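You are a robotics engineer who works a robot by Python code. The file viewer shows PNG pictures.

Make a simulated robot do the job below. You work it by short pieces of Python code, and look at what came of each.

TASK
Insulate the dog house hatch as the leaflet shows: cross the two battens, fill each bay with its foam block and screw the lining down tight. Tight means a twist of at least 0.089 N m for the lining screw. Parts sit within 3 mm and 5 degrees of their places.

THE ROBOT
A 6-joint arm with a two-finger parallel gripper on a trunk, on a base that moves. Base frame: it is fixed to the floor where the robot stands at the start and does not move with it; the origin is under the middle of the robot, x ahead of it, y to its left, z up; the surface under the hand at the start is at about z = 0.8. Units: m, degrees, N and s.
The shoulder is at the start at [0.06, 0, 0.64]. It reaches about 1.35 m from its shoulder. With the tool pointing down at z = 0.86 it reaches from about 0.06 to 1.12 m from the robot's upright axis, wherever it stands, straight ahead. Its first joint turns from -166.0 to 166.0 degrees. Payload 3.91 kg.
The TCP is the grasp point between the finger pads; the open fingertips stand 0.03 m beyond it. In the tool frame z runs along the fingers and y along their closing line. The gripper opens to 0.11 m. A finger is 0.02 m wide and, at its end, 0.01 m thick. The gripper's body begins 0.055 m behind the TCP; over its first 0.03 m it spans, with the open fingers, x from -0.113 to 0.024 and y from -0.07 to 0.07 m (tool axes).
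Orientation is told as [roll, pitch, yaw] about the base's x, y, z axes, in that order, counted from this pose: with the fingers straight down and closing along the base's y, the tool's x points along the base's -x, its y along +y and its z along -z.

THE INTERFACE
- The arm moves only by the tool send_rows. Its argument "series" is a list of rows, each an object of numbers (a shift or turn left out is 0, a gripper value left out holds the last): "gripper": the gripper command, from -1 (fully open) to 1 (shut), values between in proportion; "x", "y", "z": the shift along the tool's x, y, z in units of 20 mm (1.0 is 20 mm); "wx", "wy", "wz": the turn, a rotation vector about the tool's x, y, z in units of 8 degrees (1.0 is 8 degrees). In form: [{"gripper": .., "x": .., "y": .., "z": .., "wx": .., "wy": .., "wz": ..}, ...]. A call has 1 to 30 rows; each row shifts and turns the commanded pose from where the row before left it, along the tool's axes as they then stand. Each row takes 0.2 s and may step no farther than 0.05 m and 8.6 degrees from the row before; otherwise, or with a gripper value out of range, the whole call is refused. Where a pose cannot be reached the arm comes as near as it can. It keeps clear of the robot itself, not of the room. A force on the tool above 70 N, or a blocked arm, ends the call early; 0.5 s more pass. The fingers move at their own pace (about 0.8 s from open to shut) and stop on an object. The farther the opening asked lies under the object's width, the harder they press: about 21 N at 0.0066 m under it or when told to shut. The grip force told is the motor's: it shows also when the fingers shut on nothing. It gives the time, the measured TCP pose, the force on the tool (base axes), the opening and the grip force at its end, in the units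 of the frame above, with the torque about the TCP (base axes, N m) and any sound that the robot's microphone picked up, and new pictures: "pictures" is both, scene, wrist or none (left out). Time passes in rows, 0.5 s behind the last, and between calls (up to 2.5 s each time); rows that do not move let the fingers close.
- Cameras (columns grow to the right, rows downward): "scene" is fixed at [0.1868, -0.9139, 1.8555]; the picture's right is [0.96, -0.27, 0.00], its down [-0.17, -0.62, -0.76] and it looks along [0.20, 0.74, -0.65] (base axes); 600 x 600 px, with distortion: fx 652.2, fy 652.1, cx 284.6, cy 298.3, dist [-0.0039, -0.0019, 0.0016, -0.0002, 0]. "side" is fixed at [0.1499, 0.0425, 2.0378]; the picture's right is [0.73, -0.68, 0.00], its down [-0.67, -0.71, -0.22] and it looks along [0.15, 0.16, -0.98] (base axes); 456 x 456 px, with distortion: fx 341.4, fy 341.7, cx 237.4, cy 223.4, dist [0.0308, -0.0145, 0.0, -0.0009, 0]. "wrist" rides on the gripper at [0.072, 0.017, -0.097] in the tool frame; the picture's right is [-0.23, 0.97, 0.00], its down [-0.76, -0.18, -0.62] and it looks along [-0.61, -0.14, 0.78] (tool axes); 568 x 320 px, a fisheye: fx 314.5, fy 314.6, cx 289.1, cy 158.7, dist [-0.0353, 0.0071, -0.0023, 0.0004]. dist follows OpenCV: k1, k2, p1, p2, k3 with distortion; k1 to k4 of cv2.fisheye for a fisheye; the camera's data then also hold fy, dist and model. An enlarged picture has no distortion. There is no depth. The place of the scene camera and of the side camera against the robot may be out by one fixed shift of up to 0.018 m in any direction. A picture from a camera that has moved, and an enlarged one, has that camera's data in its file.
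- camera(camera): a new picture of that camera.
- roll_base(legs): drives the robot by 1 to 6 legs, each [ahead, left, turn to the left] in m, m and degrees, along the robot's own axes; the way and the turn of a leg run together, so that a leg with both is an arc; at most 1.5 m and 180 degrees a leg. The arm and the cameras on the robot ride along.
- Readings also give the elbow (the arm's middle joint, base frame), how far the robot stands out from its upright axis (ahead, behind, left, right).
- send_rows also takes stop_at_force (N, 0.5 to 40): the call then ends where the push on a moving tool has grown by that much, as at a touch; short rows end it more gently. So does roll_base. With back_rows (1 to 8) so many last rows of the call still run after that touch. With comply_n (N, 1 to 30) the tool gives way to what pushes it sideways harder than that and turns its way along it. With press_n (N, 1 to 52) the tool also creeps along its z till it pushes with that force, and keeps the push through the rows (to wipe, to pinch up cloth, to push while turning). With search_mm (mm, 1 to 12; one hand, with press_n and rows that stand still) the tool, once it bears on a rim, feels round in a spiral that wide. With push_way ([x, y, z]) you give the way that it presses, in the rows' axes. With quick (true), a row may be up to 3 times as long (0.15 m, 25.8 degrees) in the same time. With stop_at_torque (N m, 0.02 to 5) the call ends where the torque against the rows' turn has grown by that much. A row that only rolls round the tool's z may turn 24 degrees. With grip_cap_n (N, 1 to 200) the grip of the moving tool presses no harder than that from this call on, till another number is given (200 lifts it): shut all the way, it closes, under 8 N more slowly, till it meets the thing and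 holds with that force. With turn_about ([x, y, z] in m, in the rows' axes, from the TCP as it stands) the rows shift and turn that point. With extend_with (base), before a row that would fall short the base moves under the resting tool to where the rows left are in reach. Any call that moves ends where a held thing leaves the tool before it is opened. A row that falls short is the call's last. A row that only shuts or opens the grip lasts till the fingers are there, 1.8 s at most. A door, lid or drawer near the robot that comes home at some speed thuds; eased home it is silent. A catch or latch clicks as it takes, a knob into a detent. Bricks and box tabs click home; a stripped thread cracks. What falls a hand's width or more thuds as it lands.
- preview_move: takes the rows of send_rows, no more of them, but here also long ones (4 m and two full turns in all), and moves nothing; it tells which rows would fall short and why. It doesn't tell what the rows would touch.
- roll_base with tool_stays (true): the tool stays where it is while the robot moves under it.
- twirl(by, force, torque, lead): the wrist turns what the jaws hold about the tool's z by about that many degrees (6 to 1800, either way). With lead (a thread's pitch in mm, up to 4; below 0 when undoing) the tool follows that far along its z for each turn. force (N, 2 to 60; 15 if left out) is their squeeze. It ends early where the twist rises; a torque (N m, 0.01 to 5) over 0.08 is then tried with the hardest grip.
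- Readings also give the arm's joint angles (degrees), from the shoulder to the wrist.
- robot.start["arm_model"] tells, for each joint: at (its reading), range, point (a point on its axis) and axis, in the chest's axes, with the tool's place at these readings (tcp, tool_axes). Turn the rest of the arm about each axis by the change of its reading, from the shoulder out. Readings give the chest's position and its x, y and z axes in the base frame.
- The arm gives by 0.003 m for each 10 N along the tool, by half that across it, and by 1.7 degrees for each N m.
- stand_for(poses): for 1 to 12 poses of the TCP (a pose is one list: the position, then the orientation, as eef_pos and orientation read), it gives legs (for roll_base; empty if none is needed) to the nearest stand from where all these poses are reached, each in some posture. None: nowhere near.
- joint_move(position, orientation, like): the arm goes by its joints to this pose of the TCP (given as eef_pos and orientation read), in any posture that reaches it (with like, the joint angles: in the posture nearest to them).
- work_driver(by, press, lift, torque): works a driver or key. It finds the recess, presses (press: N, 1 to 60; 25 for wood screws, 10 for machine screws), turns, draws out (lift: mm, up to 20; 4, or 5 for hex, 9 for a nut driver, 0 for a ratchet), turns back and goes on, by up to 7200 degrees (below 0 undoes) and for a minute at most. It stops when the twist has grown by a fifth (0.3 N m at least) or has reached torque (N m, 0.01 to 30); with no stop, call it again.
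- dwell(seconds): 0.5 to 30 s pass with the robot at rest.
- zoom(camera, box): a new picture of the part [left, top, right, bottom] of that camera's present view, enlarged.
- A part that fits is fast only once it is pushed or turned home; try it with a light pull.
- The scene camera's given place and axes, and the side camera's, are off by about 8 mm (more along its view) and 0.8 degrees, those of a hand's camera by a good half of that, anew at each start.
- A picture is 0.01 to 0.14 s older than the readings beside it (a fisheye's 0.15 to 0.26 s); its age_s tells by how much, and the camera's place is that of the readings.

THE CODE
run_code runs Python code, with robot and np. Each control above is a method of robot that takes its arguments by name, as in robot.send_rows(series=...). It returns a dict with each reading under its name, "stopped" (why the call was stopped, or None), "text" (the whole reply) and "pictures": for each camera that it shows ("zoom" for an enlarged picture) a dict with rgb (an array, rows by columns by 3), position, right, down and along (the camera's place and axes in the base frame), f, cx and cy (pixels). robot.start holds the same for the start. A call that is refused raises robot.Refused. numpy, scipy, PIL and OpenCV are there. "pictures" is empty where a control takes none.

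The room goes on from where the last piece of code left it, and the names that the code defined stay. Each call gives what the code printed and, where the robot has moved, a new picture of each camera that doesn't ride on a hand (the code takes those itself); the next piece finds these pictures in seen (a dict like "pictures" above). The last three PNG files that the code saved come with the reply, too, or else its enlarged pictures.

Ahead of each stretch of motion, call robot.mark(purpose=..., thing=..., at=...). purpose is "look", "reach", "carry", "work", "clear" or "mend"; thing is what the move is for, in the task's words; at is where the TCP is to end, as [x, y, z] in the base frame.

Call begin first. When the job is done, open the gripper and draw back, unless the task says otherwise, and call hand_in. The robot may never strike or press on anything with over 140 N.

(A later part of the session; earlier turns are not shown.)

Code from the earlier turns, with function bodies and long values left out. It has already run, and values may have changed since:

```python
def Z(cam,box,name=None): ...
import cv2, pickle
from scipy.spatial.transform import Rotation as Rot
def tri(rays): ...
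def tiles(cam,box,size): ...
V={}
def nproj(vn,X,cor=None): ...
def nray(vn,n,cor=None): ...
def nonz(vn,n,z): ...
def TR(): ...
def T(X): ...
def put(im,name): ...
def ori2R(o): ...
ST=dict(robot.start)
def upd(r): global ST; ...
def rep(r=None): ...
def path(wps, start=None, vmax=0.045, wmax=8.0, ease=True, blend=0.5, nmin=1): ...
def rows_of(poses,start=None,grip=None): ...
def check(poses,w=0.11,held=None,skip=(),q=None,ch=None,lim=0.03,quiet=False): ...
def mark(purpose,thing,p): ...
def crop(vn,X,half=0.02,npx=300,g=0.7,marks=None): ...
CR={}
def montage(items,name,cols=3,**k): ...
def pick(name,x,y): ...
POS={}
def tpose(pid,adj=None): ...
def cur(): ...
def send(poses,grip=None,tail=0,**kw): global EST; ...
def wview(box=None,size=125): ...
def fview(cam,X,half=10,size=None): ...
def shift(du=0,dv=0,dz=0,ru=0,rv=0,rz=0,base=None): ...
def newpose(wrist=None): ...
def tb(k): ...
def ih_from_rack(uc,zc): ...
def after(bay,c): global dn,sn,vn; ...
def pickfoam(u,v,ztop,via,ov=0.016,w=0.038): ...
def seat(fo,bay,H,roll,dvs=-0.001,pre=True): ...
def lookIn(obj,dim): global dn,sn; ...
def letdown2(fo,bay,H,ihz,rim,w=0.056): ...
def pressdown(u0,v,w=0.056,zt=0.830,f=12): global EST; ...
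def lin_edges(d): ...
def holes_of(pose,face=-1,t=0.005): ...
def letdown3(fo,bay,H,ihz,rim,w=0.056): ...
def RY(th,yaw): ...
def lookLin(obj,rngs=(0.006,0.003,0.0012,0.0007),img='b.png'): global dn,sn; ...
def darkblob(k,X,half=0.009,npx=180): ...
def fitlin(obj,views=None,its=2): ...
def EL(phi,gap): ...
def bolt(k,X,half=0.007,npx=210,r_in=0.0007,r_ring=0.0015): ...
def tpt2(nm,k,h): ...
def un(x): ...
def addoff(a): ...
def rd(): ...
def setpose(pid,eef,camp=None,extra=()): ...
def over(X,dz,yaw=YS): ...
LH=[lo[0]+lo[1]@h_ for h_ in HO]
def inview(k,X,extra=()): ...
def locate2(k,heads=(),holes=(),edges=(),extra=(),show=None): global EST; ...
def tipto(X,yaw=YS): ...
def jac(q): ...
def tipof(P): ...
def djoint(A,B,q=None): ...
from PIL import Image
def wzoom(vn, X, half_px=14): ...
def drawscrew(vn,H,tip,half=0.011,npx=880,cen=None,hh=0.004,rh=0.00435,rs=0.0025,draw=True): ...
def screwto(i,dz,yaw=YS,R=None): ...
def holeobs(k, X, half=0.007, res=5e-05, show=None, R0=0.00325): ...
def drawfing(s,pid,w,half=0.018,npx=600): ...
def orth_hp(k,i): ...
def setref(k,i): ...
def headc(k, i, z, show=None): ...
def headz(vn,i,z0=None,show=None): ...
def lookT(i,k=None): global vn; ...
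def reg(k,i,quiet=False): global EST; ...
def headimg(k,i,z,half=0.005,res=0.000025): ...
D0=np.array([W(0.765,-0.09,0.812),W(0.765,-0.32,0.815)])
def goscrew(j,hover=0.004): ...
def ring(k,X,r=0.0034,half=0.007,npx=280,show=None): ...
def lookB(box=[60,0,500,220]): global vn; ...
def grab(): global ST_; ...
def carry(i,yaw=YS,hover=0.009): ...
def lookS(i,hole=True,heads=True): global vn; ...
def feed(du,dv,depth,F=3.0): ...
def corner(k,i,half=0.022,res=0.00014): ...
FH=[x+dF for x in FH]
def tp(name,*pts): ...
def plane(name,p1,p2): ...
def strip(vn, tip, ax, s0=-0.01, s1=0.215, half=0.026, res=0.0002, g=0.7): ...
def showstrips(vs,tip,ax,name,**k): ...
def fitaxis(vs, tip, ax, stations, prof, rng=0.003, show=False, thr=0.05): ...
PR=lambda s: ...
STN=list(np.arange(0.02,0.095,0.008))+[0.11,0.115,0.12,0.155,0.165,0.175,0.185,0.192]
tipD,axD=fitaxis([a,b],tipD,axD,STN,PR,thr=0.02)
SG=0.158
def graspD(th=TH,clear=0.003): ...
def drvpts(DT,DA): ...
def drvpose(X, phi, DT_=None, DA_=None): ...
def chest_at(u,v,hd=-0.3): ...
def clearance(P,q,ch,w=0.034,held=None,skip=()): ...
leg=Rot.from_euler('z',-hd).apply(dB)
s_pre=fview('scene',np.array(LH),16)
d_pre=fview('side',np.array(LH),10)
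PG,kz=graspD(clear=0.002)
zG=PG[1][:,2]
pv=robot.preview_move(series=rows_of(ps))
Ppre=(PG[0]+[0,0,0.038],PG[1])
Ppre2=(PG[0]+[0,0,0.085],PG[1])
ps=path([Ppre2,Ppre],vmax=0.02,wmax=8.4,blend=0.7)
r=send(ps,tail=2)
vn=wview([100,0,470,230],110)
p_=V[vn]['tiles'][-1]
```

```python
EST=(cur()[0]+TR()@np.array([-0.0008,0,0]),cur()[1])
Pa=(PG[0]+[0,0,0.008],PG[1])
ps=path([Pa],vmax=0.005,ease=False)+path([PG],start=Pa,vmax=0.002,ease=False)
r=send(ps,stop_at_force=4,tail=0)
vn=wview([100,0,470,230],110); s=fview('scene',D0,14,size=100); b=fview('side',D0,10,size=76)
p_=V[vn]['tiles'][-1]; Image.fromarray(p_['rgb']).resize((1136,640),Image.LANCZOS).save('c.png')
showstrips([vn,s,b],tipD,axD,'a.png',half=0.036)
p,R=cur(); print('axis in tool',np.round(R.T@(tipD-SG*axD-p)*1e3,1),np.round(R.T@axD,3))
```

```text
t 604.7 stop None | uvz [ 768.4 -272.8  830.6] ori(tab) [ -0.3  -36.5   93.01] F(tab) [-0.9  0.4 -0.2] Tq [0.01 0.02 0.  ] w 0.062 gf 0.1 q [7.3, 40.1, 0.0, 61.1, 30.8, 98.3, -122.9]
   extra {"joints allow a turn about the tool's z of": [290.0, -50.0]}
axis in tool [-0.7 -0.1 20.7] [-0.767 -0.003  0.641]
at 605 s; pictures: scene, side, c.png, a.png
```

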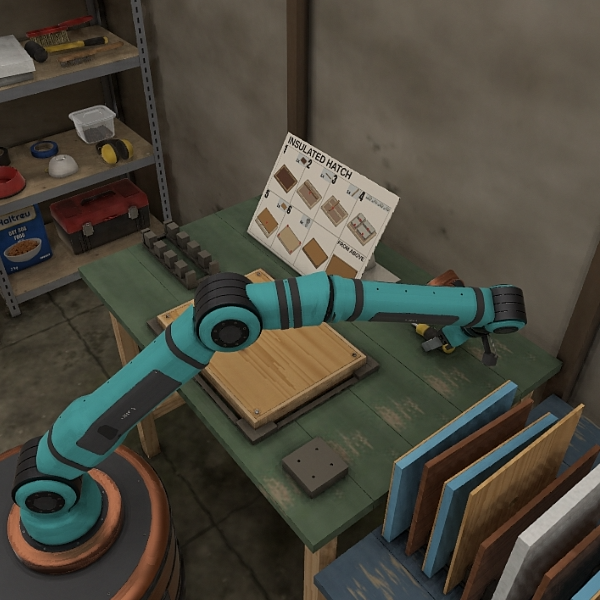

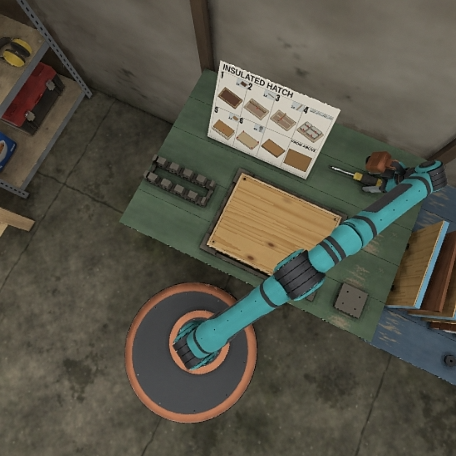

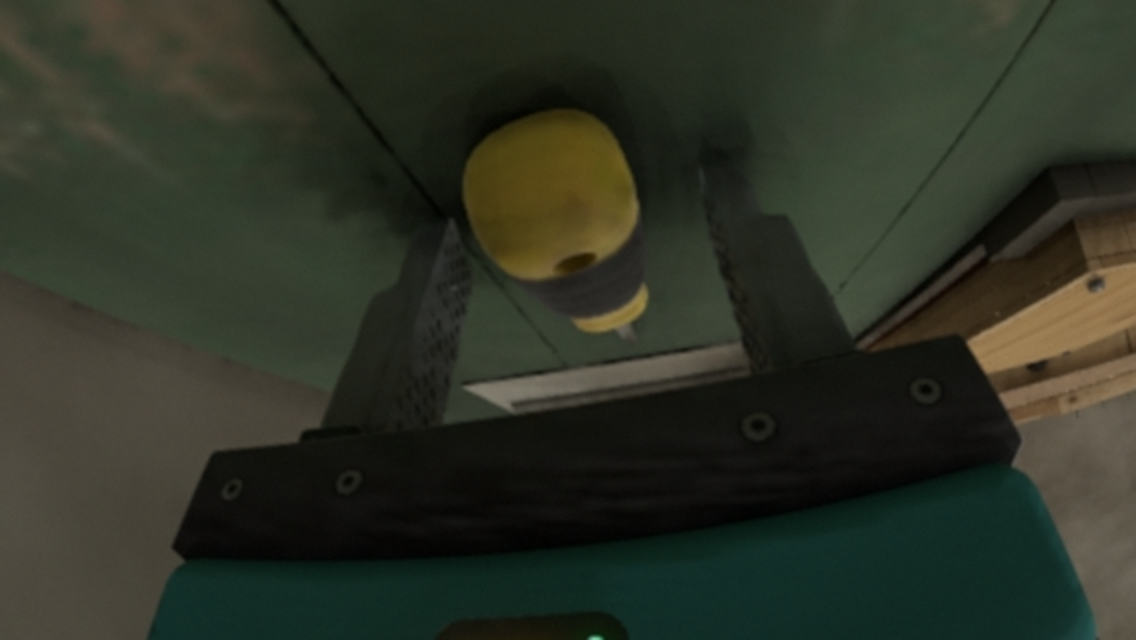

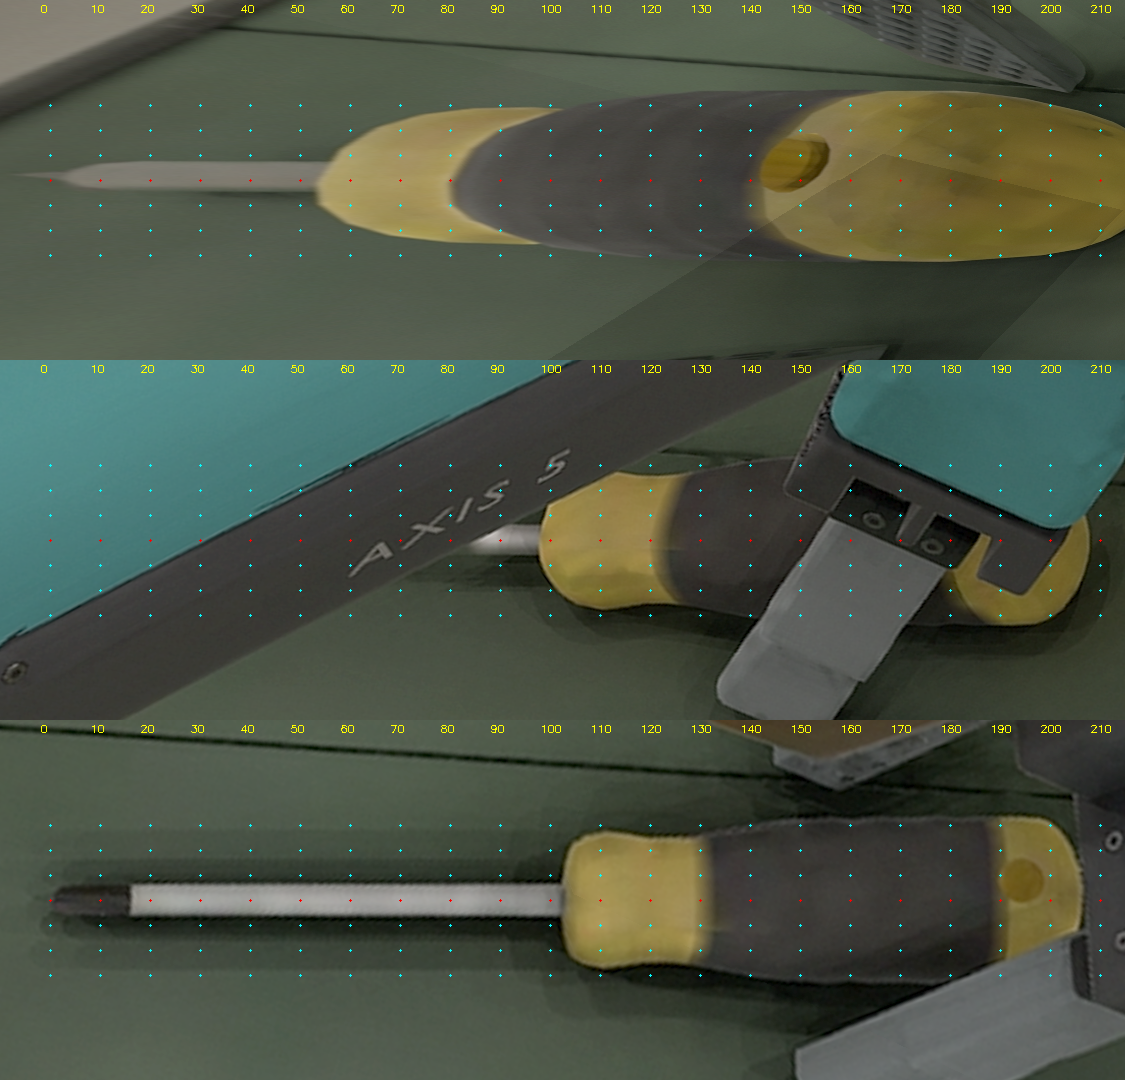

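```python
PGact=rd()
r=upd(robot.send_rows(series=[{'gripper':1.0}],grip_cap_n=200)); rep(r); EST=rd()
vn=wview([180,20,420,230],95); b=fview('side',D0,10,size=76)
showstrips([vn,b],tipD,axD,'a.png',half=0.03)
tip1,ax1=fitaxis([b],tipD,axD,STN[:13],PR,thr=0.02)
```

```text
t 605.5 stop None | uvz [ 768.3 -273.1  831. ] ori(tab) [ -0.2  -36.7   93.01] F(tab) [ 0.  -0.2  1.3] Tq [ 0.05 -0.04  0.  ] w 0.0328 gf 21.2 q [7.4, 40.2, 0.0, 61.0, 30.9, 98.4, -122.9]
   extra {'mean force': [-0.04, 0.04, 0.12], "joints allow a turn about the tool's z of": [290.0, -50.0]}
fitaxis n {'side98': 13} med 0.0 tip [ 760.78 -102.9   803.46] dir [-0.0424  0.9974 -0.0587]
at 606 s; pictures: scene, side, a.png
```

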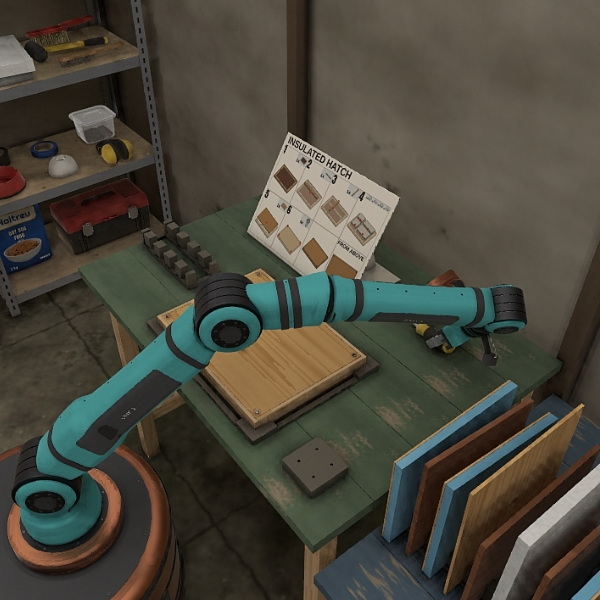

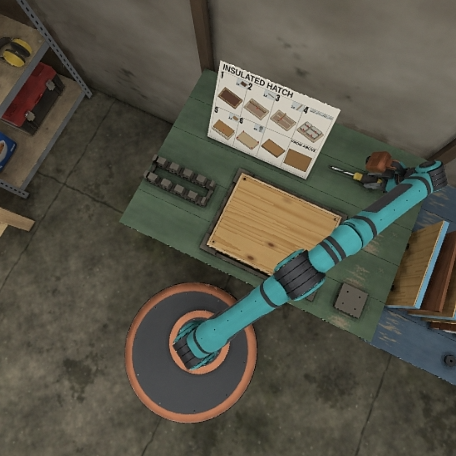

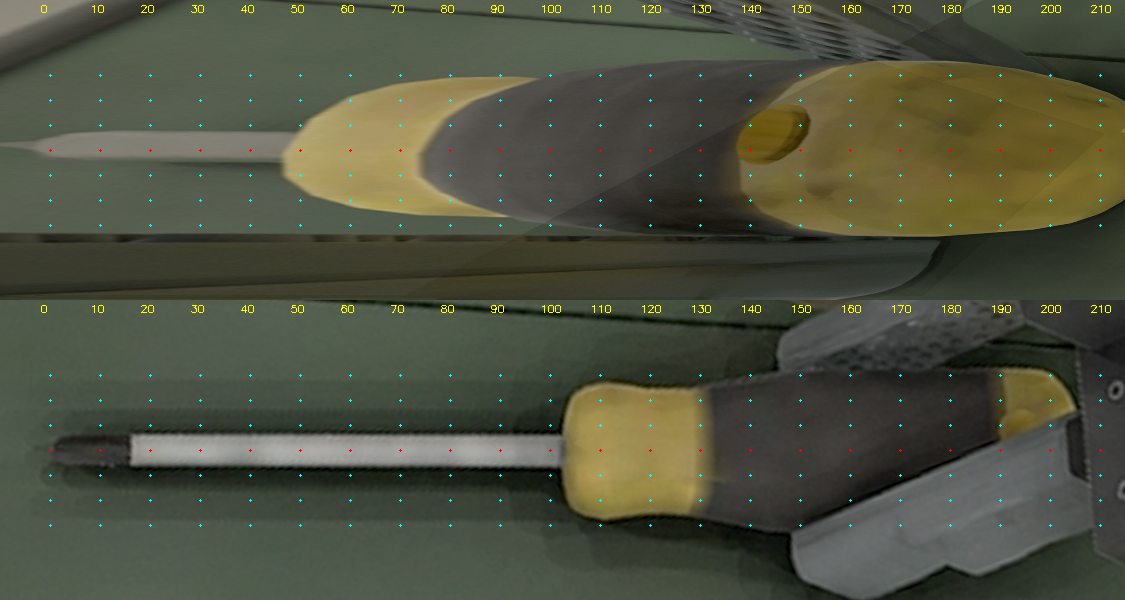

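```python
PGact=rd(); p,R=PGact
DT=R.T@(tipD-p); DA=R.T@axD; DT[1]=0.0005; print(np.round(DT*1e3,1),np.round(DA,4))
HT=[np.r_[FH[i][:2],LH[i][2]+0.004]+TR()@np.array([0,0.0007,0]) for i in range(4)]
P1=shift(dz=0.07); P3=drvpose(HT[1]+[0,0,0.014],-60); P2=drvpose(HT[1]+[0,0,0.045],-60)
ps=path([P1,P2,P3],vmax=0.022,wmax=7,blend=[0.7,0.7])
held=drvpts(DT,DA)
q=check(ps,0.033,held=held,skip=('driver',),lim=0.08)
print([np.round(T(p+R@DT)*1e3).tolist() for p,R in ps])
pv=robot.preview_move(series=rows_of(ps)); print(pv['text'][:300])
```

```text
[-121.1    0.5  123.1] [-0.7651 -0.0037  0.6439]
18 rows; q end [  -9.   -3.    0.  106.  -48.   50. -109.] min [  -9.   -3.    0.   58.  -48.   50. -128.] max [   7.   40.    0.  106.   31.  101. -109.] maxstep 8.0
  near: {'body-table': (71, 0), 'cam-table': (55, 0), 'cam-panels': (65, 0), 'fing-table': (12, 0), 'held-table': (8, 0), 'held-leafbase': (57, 0), 'L3-panels': (69, 0), 'L5-panels': (61, 0), 'held-leaflet': (54, 4), 'held-jig': (34, 11), 'held-frame': (18, 17)}
[[760.0, -103.0, 814.0], [759.0, -103.0, 835.0], [754.0, -102.0, 851.0], [742.0, -101.0, 860.0], [726.0, -101.0, 860.0], [708.0, -102.0, 854.0], [690.0, -105.0, 849.0], [673.0, -111.0, 845.0], [657.0, -118.0, 842.0], [642.0, -126.0, 841.0], [628.0, -136.0, 842.0], [614.0, -147.0, 845.0], [602.0, -159.0, 850.0], [590.0, -172.0, 857.0], [579.0, -184.0, 867.0], [568.0, -197.0, 873.0], [566.0, -200.0, 859.0], [566.0, -200.0, 851.0]]
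every row is in reach
at 606 s; pictures: scene, side
```

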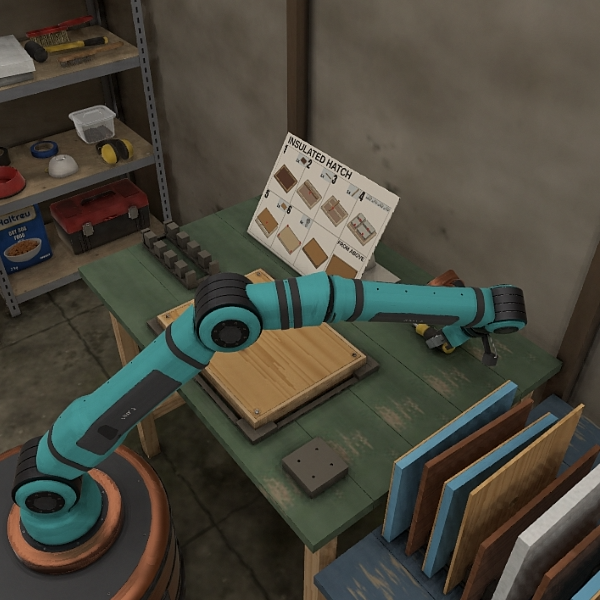

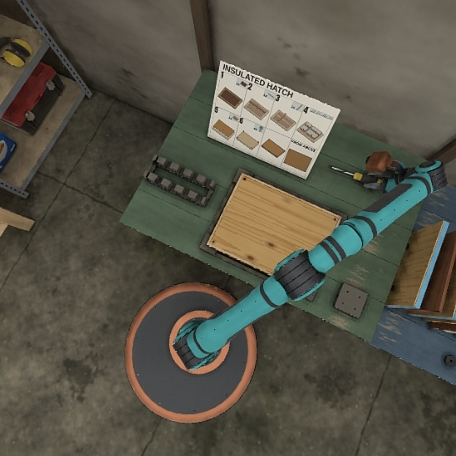

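```python
def tpath(wps,start=None,**k):
    f=lambda P:(P[0]+P[1]@DT,P[1]); ps=path([f(P) for P in wps],start=f(start or cur()),**k); return [(p-R@DT,R) for p,R in ps]
P1=shift(dz=0.075); P3=drvpose(HT[1]+[0,0,0.016],-60); P2=drvpose(HT[1]+[0,0,0.05],-60)
ps=tpath([P1,P2,P3],vmax=0.02,wmax=7,blend=[0.8,0.7])
q=check(ps,0.033,held=held,skip=('driver',),lim=0.08)
print([np.round(T(p+R@DT)*1e3).tolist() for p,R in ps]); print(max(np.linalg.norm(ps[i+1][0]-ps[i][0]) for i in range(len(ps)-1)))
mark('carry','screwdriver',drvpose(HT[1],-60)[0])
r=send(ps,tail=3)
vn=wview([100,0,470,230],110)
p_=V[vn]['tiles'][-1]; Image.fromarray(p_['rgb']).resize((1136,640),Image.LANCZOS).save('c.png')
p,R=cur(); tip=p+R@DT; axx=R@DA; Dv=np.array([tip-0.02*axx*-1,tip-0.21*axx]); s=fview('scene',Dv,12); b=fview('side',Dv,10)
showstrips([s,b],tip,axx,'a.png',half=0.03,s0=-0.025)
```

```text
18 rows; q end [  -9.   -3.    0.  105.  -48.   50. -109.] min [  -9.   -3.    0.   56.  -48.   50. -129.] max [   7.   40.    0.  105.   31.  101. -109.] maxstep 8.0
  near: {'body-table': (70, 0), 'cam-table': (54, 0), 'cam-panels': (65, 0), 'fing-table': (11, 0), 'held-table': (7, 0), 'held-leafbase': (57, 0), 'L3-panels': (68, 0), 'L5-panels': (60, 0), 'held-leaflet': (67, 3), 'held-frame': (20, 17), 'held-jig': (42, 17)}
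[[760.0, -103.0, 813.0], [759.0, -104.0, 833.0], [755.0, -106.0, 852.0], [745.0, -111.0, 868.0], [730.0, -118.0, 877.0], [715.0, -126.0, 880.0], [700.0, -133.0, 881.0], [685.0, -141.0, 882.0], [670.0, -148.0, 882.0], [655.0, -156.0, 883.0], [640.0, -163.0, 884.0], [625.0, -171.0, 884.0], [610.0, -178.0, 885.0], [595.0, -185.0, 886.0], [580.0, -193.0, 886.0], [567.0, -199.0, 875.0], [566.0, -200.0, 860.0], [566.0, -200.0, 853.0]]
0.03023571396436199
t 610.9 stop None | uvz [ 557.2 -186.3 1025.7] ori(tab) [  0.3   50.1  120.71] F(tab) [ 0.1  0.6 -1.2] Tq [ 0.02  0.02 -0.03] w 0.0327 gf 21.3 q [-8.9, -2.7, 0.0, 105.4, -47.8, 49.2, -110.1]
   extra {'mean force': [0.0, -0.15, -0.91], "joints allow a turn about the tool's z of": [280.0, -60.0]}
at 611 s; pictures: scene, side, c.png, a.png
```

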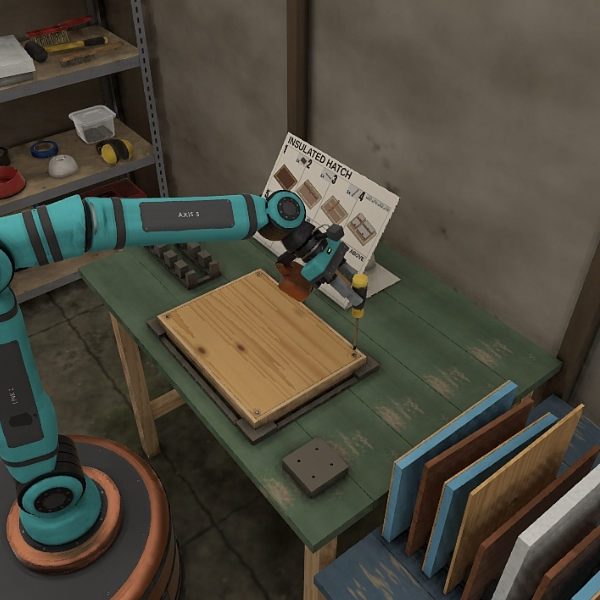

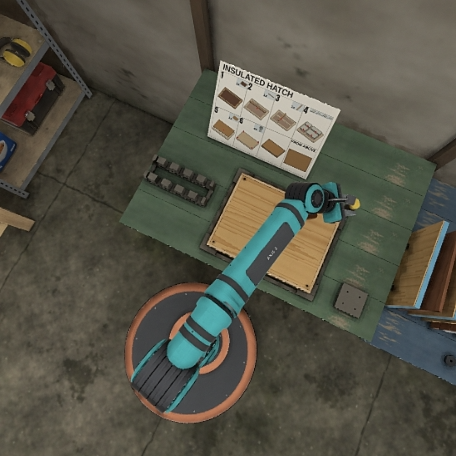

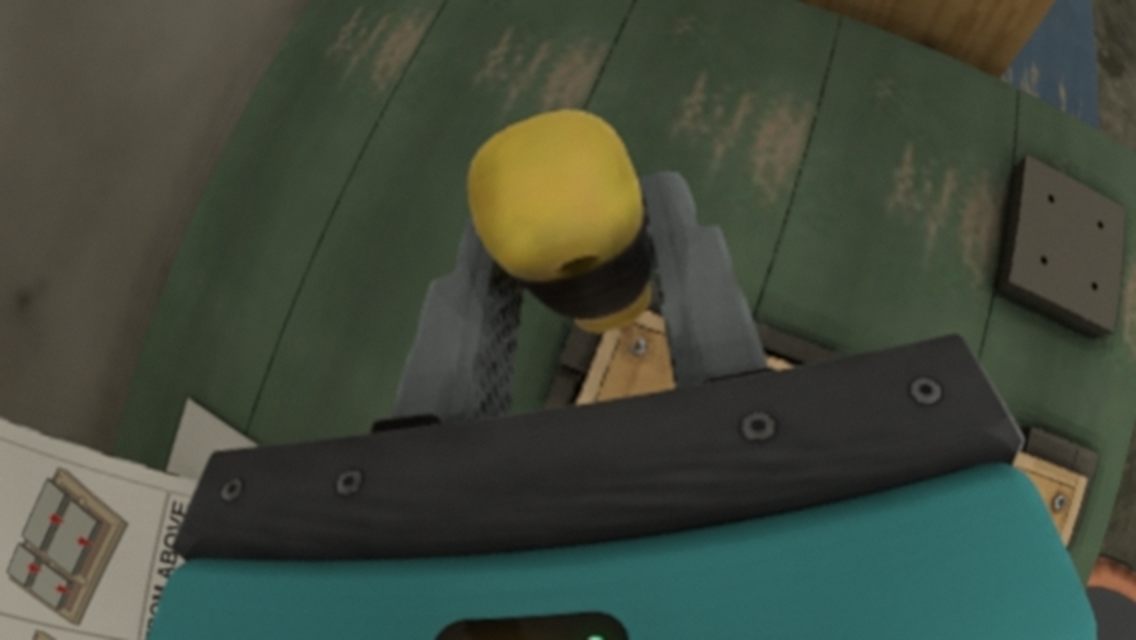

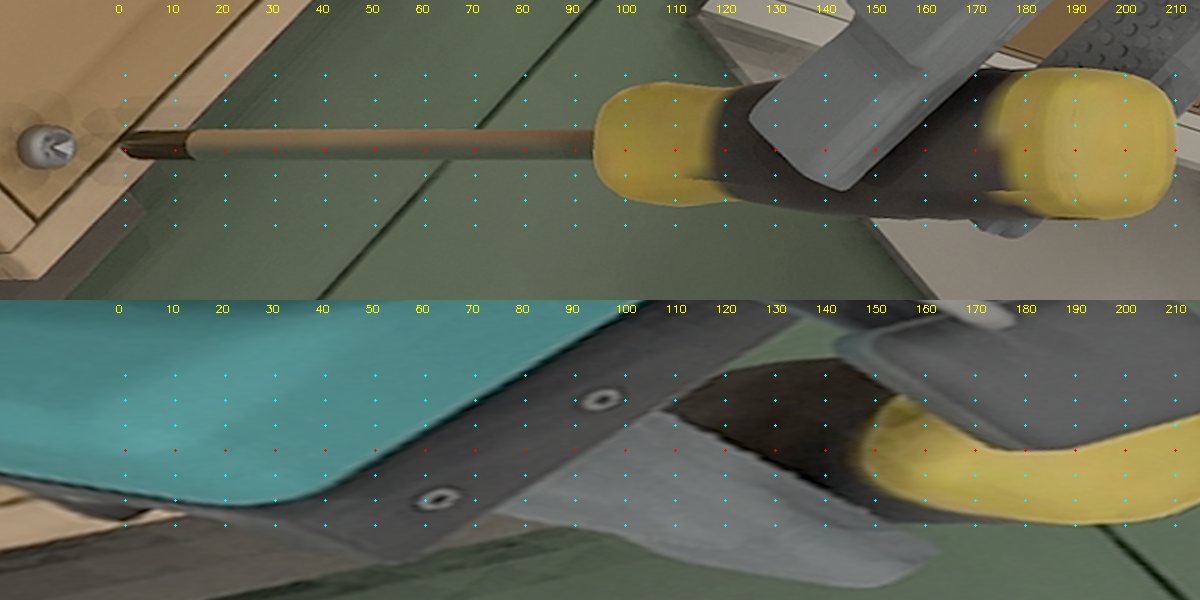

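```python
def lookD(i,name='a.png',half=0.012):
    global vn,vs
    p=robot.camera(camera='wrist')['pictures']['wrist']; pid=newpose(p); vn='w'+pid
    V[vn]=dict(cam='wrist',tiles=[Z('wrist',[270,140,365,194])]+tiles('wrist',[240,110,400,220],100)+[p],pid=pid,w=ST['gripper_width'])
    P=tpose(pid); tip=P[0]+P[1]@DT; vs=fview('scene',np.array([HT[i],HT[i]+[0,0,0.1]]),12)
    c=(tip+HT[i])/2
    montage([(vn,c),(vs,c)],name,cols=2,half=half,npx=640,marks=[tip,HT[i]]); print('model tip - head',np.round(T(tip-HT[i])*1e3,2))
lookD(1)
```

```text
model tip - head [-1.25 -2.   15.8 ]
at 611 s; pictures: a.png
```

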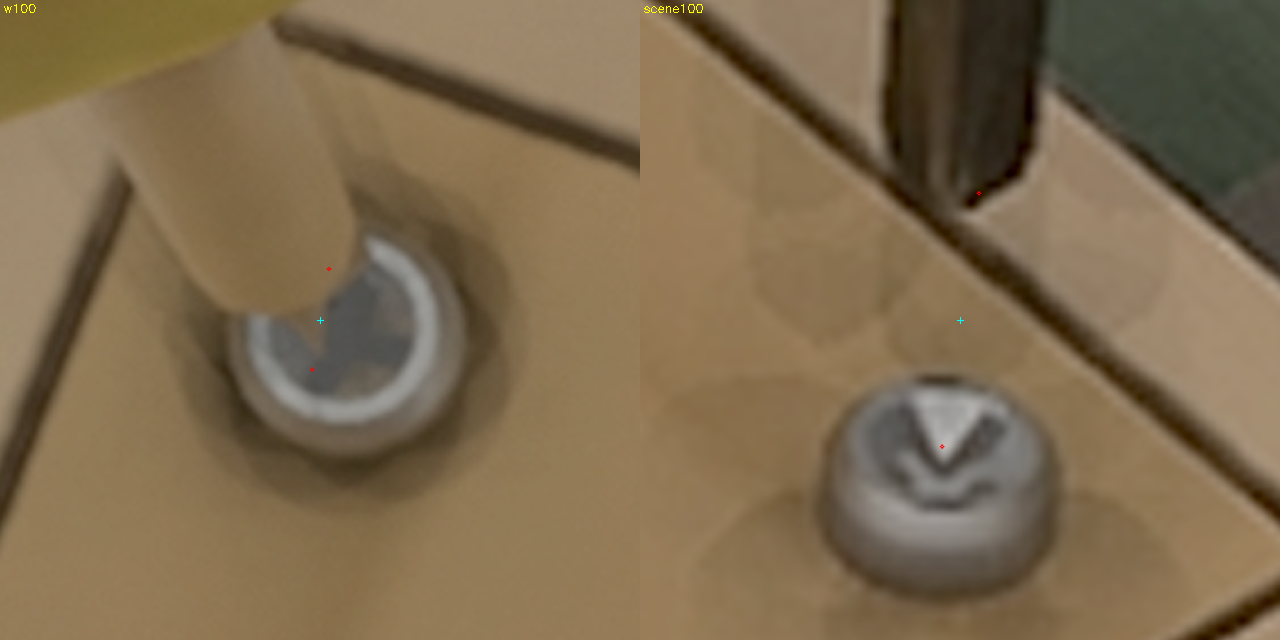

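```python
def pinhead(i,show=None):
    # shift the hand's pose so that the head seen by the wrist camera lies where the head is
    global EST
    n,sc=headc(vn,i,HT[i][2],show=show); X=nonz(vn,n,HT[i][2]); pid=V[vn]['pid']
    POS[pid]['adj']=POS[pid]['adj']+np.r_[HT[i]-X,0,0,0]; EST=tpose(pid); print('   pinned by',np.round(T(HT[i]-X)*1e3,2),'score',round(float(sc),1))
rw=pick('a.png',285,245); rs=pick('a.png',958,204); hw=pick('a.png',343,327); hs=pick('a.png',941,447)
print('head by scene',np.round(T(nonz(hs[0],hs[1],HT[1][2])-HT[1])*1e3,2))
sh=[]; pinhead(1,sh); put(sh[0],'b.png')
print('head by hand pick',np.round(T(nonz(hw[0],hw[1],HT[1][2])-HT[1])*1e3,2))
X,e=tri([nray(*rw[:2]),nray(*rs[:2])]); print('tip - head',np.round(T(X-HT[1])*1e3,2),np.round(np.array(e)*1e3,2))
p,R=cur(); print('DT old',np.round(DT*1e3,2),'new',np.round(R.T@(X-p)*1e3,2),'axis in table',np.round(T(R@DA),4))
```

```text
head by scene [-0.05 -0.02  0.  ]
   pinned by [0.55 1.85 0.  ] score 37.3
head by hand pick [ 0.02 -0.1   0.  ]
tip - head [ 0.76 -0.23 12.78] [0.91 0.91]
DT old [-121.05    0.5   123.1 ] new [-122.85   -0.73  125.65] axis in table [ 0.0022 -0.0025 -1.    ]
at 611 s; pictures: b.png
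```

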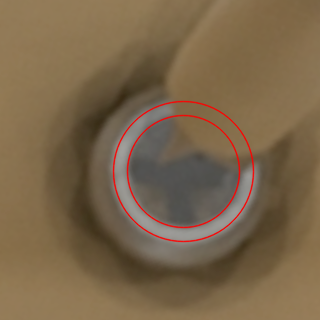

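```python
rw=pick('a.png',305,285)
X,e=tri([nray(*rw[:2]),nray(*rs[:2])]); print('tip - head',np.round(T(X-HT[1])*1e3,2),np.round(np.array(e)*1e3,2))
p,R=cur(); print('DT old',np.round(DT*1e3,2),'new',np.round(R.T@(X-p)*1e3,2))
DT0=DT.copy(); DT=R.T@(X-p)
def showD(i,name='a.png',half=0.011):
    P=cur(); tip=P[0]+P[1]@DT; axx=P[1]@DA; e1=P[1][:,1]; e2=np.cross(axx,e1); c=(tip+HT[i])/2; ims=[]; an=np.linspace(0,2*np.pi,36)[:,None]
    for k in (vn,vs):
        im,(n0,res)=crop(k,c,half=half,npx=640,g=0.8)
        for X_,col in ((tip-0.0155*axx+0.003*(np.cos(an)*e1+np.sin(an)*e2),(255,255,0)),(HT[i]+0.0035*np.c_[np.cos(an),np.sin(an),0*an],(255,0,0)),(tip[None],(0,255,0))):
            for x in (nproj(k,X_)-n0)/res: cv2.circle(im,(int(x[0]*16),int(x[1]*16)),20,col,-1,cv2.LINE_AA,4)
        CR[name,len(ims)]=(k,n0,res); ims.append(im)
    CR[name]=(2,640); put(np.hstack(ims),name); d=T(tip-HT[i]); print('   tip - head',np.round(d*1e3,2),'lean',np.round(np.degrees(T(axx)[:2]),2)); return d
d=showD(1)
```

```text
tip - head [ 0.26  0.38 12.42] [0.09 0.09]
DT old [-121.05    0.5   123.1 ] new [-123.63   -0.61  125.28]
   tip - head [ 0.26  0.38 12.42] lean [ 0.13 -0.14]
at 611 s; pictures: a.png
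```

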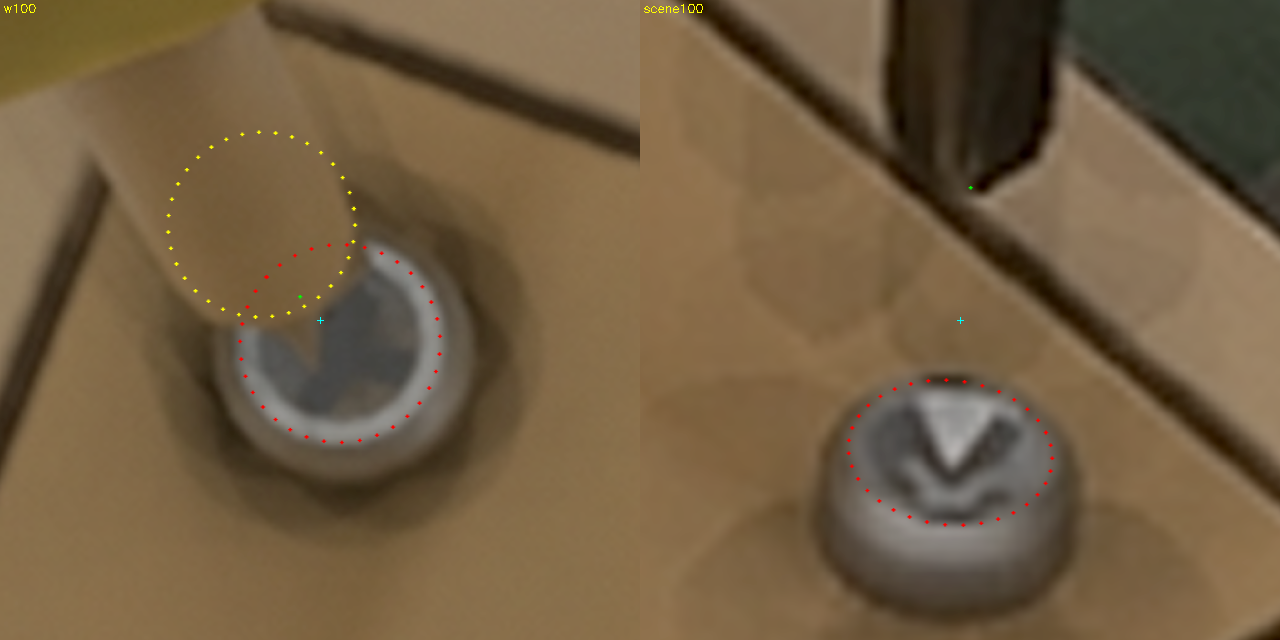

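```python
def lookD(i,name='a.png'):
    global vn,vs
    p=robot.camera(camera='wrist')['pictures']['wrist']; pid=newpose(p); vn='w'+pid
    V[vn]=dict(cam='wrist',tiles=[Z('wrist',[270,140,365,194])]+tiles('wrist',[240,110,400,220],100)+[p],pid=pid,w=ST['gripper_width'])
    vs=fview('scene',np.array([HT[i],HT[i]+[0,0,0.03]]),12)
    pinhead(i); return showD(i,name)
mark('work','lining screw',drvpose(HT[1]-[0,0,0.003],-88)[0])
ps=tpath([drvpose(HT[1]+[0,0,0.0045],-86)],vmax=0.004,wmax=6)
r=send(ps,tail=2); d=lookD(1)
```

```text
t 612.6 stop None | uvz [ 566.4 -183.4 1017.4] ori(tab) [ 0.8  50.1  95.11] F(tab) [-0.2 -0.1 -1.3] Tq [ 0.01 -0.05  0.01] w 0.0327 gf 20.8 q [-12.5, 4.1, 0.0, 98.7, -51.9, 71.7, -88.9]
   extra {'mean force': [-0.09, -0.63, -0.44], "joints allow a turn about the tool's z of": [260.0, -80.0]}
   pinned by [-0.8 -0.1  0. ] score 31.5
   tip - head [-0.69 -1.25  3.65] lean [-0.27 -0.24]
at 613 s; pictures: scene, side, a.png
```

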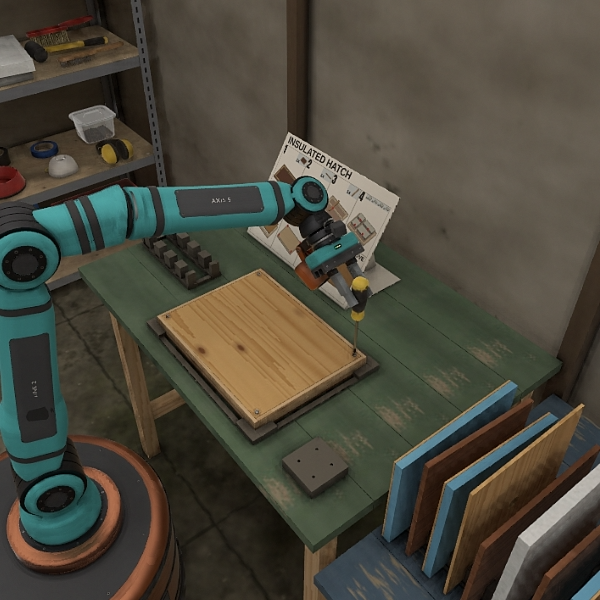

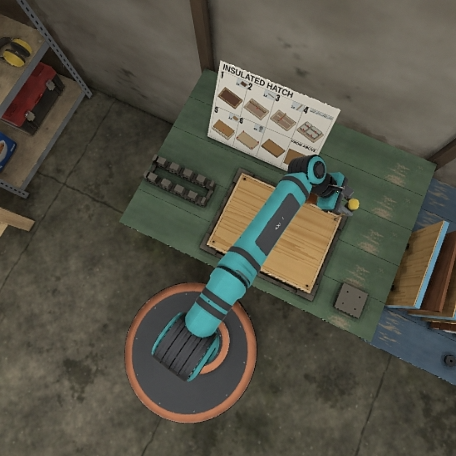

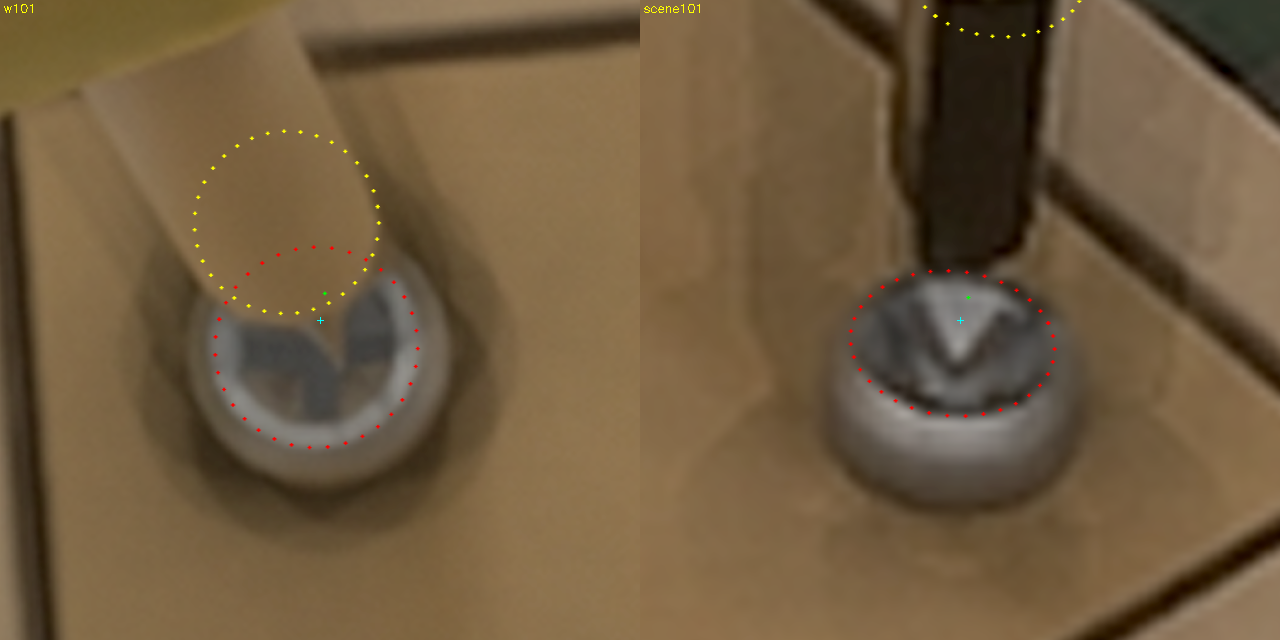

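```python
def phi_of(P):
    z=T(P[1][:,2]); return np.degrees(np.arctan2(z[1],z[0]))
def turned(P,deg,dp=(0,0,0)):
    # the hand turned clockwise about the upright through the driver's tip, then shifted (table axes)
    tip=P[0]+P[1]@DT; Rz=Rot.from_euler('z',-deg,degrees=True).as_matrix(); R=Rz@P[1]; return tip+TR()@np.array(dp,float)-R@DT,R
print(phi_of(cur()))
A=cur(); du,dv=0.0005,0.0009
ps=[turned(A,2.5,(du/2,dv/2,-0.0012)),turned(A,5,(du,dv,-0.0024))]+[turned(A,5,(du,dv,-0.0024-0.0008*k)) for k in range(1,10)]
r=send(ps,stop_at_force=3); d=lookD(1); print(phi_of(cur()))
```

```text
-86.15211081424715
t 615.5 stop stopped in row 11: the force on the tool changed by as much as was asked; the commanded pose now lies on the row's line, as far along as the tool got | uvz [ 567.2 -183.1 1009.8] ori(tab) [ 0.8  50.2  89.91] F(tab) [-0.6 -0.3  0.8] Tq [-0.05 -0.08  0.  ] w 0.0327 gf 21.3 q [-12.8, 5.7, 0.0, 97.7, -51.9, 75.5, -85.0]
   extra {"joints allow a turn about the tool's z of": [250.0, -80.0], 'stopped in row 11': "the force on the tool changed by as much as was asked; the commanded pose now lies on the row's line, as far along as the tool got"}
   pinned by [-0.35  0.15  0.  ] score 24.9
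   tip - head [-0.09 -0.65 -3.45] lean [-0.2  -0.27]
-91.19892303018428
at 616 s; pictures: scene, side, a.png
```

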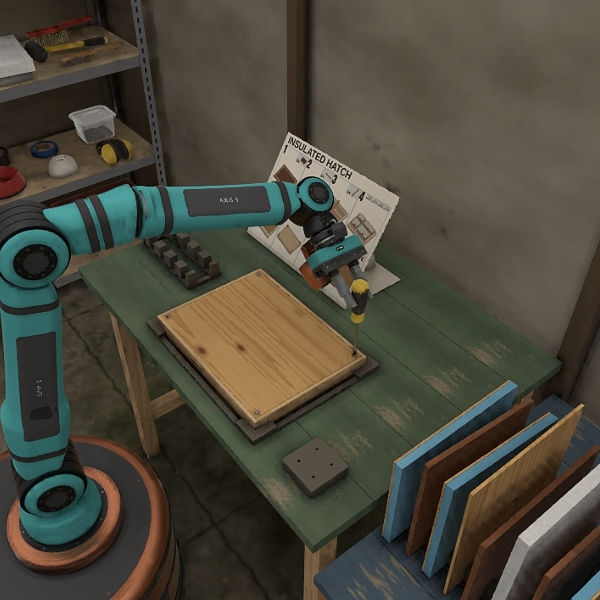

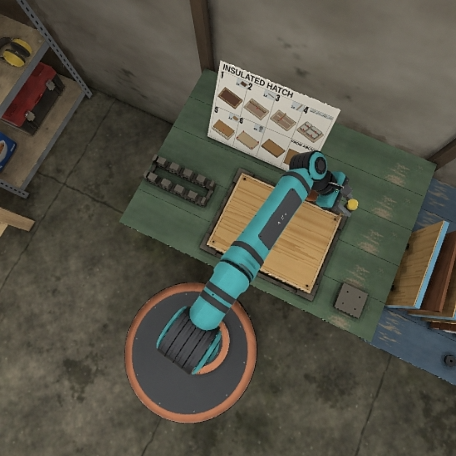

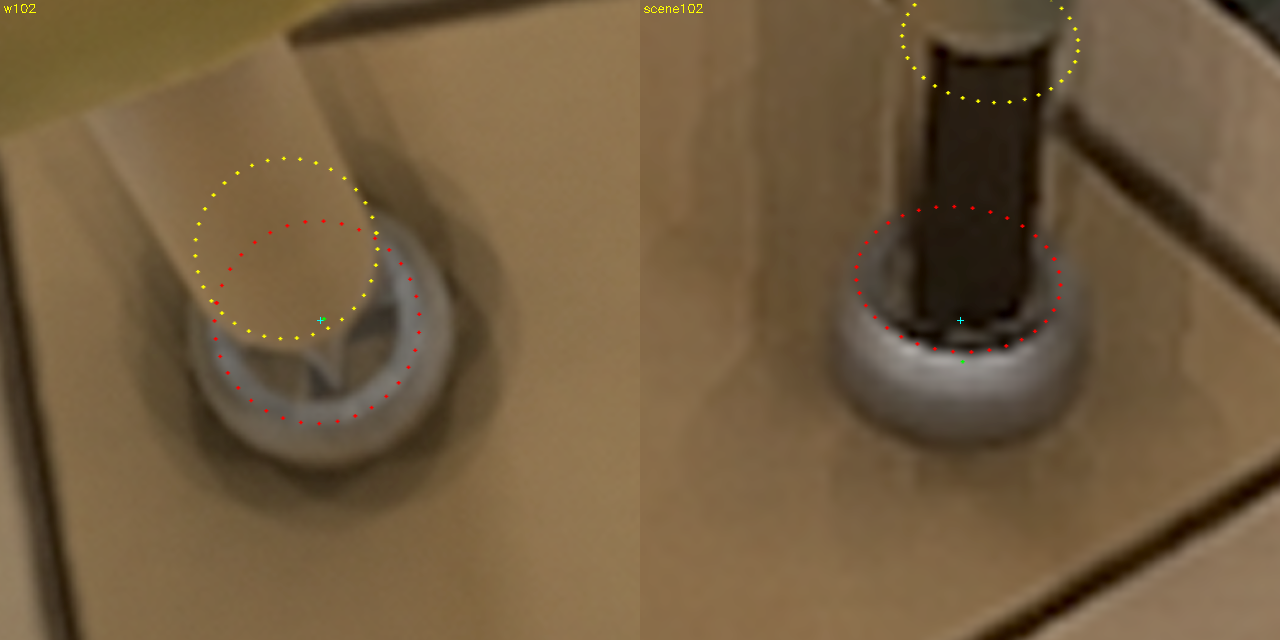

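```python
r=upd(robot.send_rows(series=[{'x':0.0}]*5,press_n=10,push_way=[float(x) for x in DA])); rep(r); d=lookD(1)
```

```text
t 616.7 stop None | uvz [ 567.  -182.5 1009.6] ori(tab) [ 0.6  50.4  89.71] F(tab) [-0.5 -0.1  9.7] Tq [-0.14 -0.08 -0.03] w 0.0327 gf 20.9 q [-12.9, 5.7, 0.0, 97.7, -52.0, 75.4, -84.7]
   extra {'mean force': [0.58, -0.01, 6.63], "joints allow a turn about the tool's z of": [250.0, -80.0]}
   pinned by [-0.  -0.2  0. ] score 25.3
   tip - head [ 0.   -0.8  -3.83] lean [-0.09 -0.47]
at 617 s; pictures: scene, side, a.png
```

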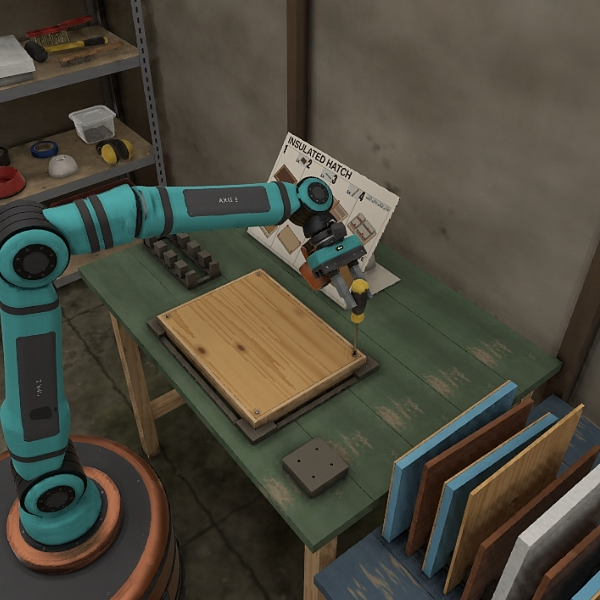

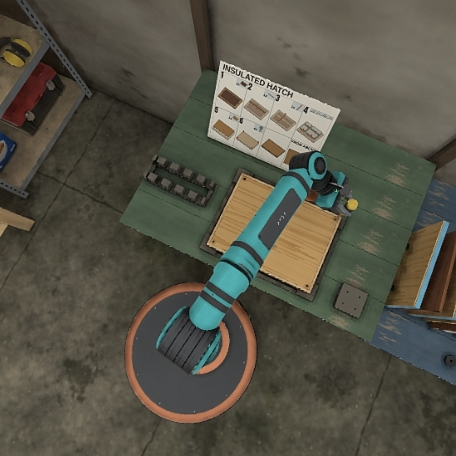

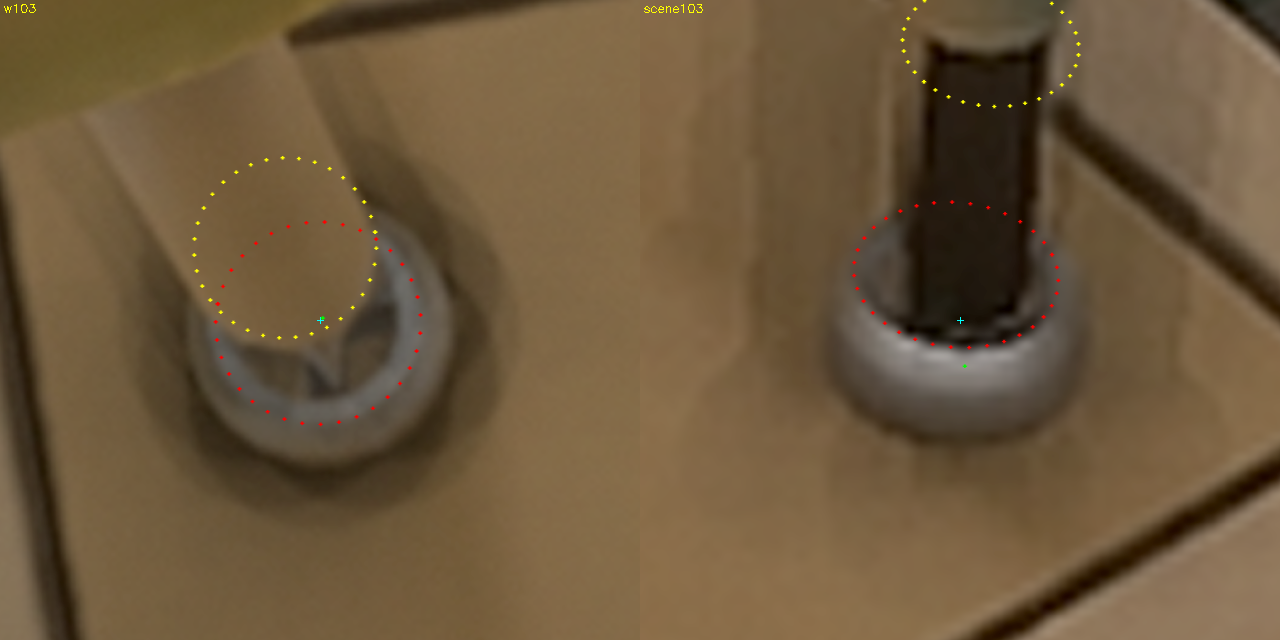

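```python
def twist(r):
    R=ori2R(r['orientation']); F=np.array(r.get('mean force',r['ft_force'])); M=np.array(r['wrist_torque'])
    return float((M+np.cross(-R@DT,F))[2]) if False else float(M[2]+np.cross(-R@DT,F)[2])
def tighten(deg,step=1.25,tq=0.13,press=10):
    n=int(np.ceil(deg/step)); w=DA*step/8
    rows=[dict(wx=float(w[0]),wy=float(w[1]),wz=float(w[2]))]*n
    ph=phi_of(rd())
    r=upd(robot.send_rows(series=rows,press_n=press,push_way=[float(x) for x in DA],turn_about=[float(x) for x in DT],stop_at_torque=tq)); rep(r)
    print('   turned',round(ph-phi_of(rd()),1),'phi',round(phi_of(rd()),1),'twist about the bit',round(twist(r),3)); return r
r=tighten(35); d=lookD(1)
```

```text
t 622.9 stop None | uvz [ 577.7 -184.8 1010. ] ori(tab) [ 0.5  50.4  54.81] F(tab) [-0.8 -1.6  6.4] Tq [-0.03  0.    0.08] w 0.0327 gf 20.9 q [-11.6, 15.6, 0.0, 85.0, -45.2, 102.2, -65.2]
   extra {"joints allow a turn about the tool's z of": [220.0, -90.0]}
   turned 34.8 phi -125.9 twist about the bit 0.075
   pinned by [-0.85  0.    0.  ] score 26.8
   tip - head [-0.19  0.01 -4.25] lean [-0.32 -0.3 ]
at 623 s; pictures: scene, side, a.png
```

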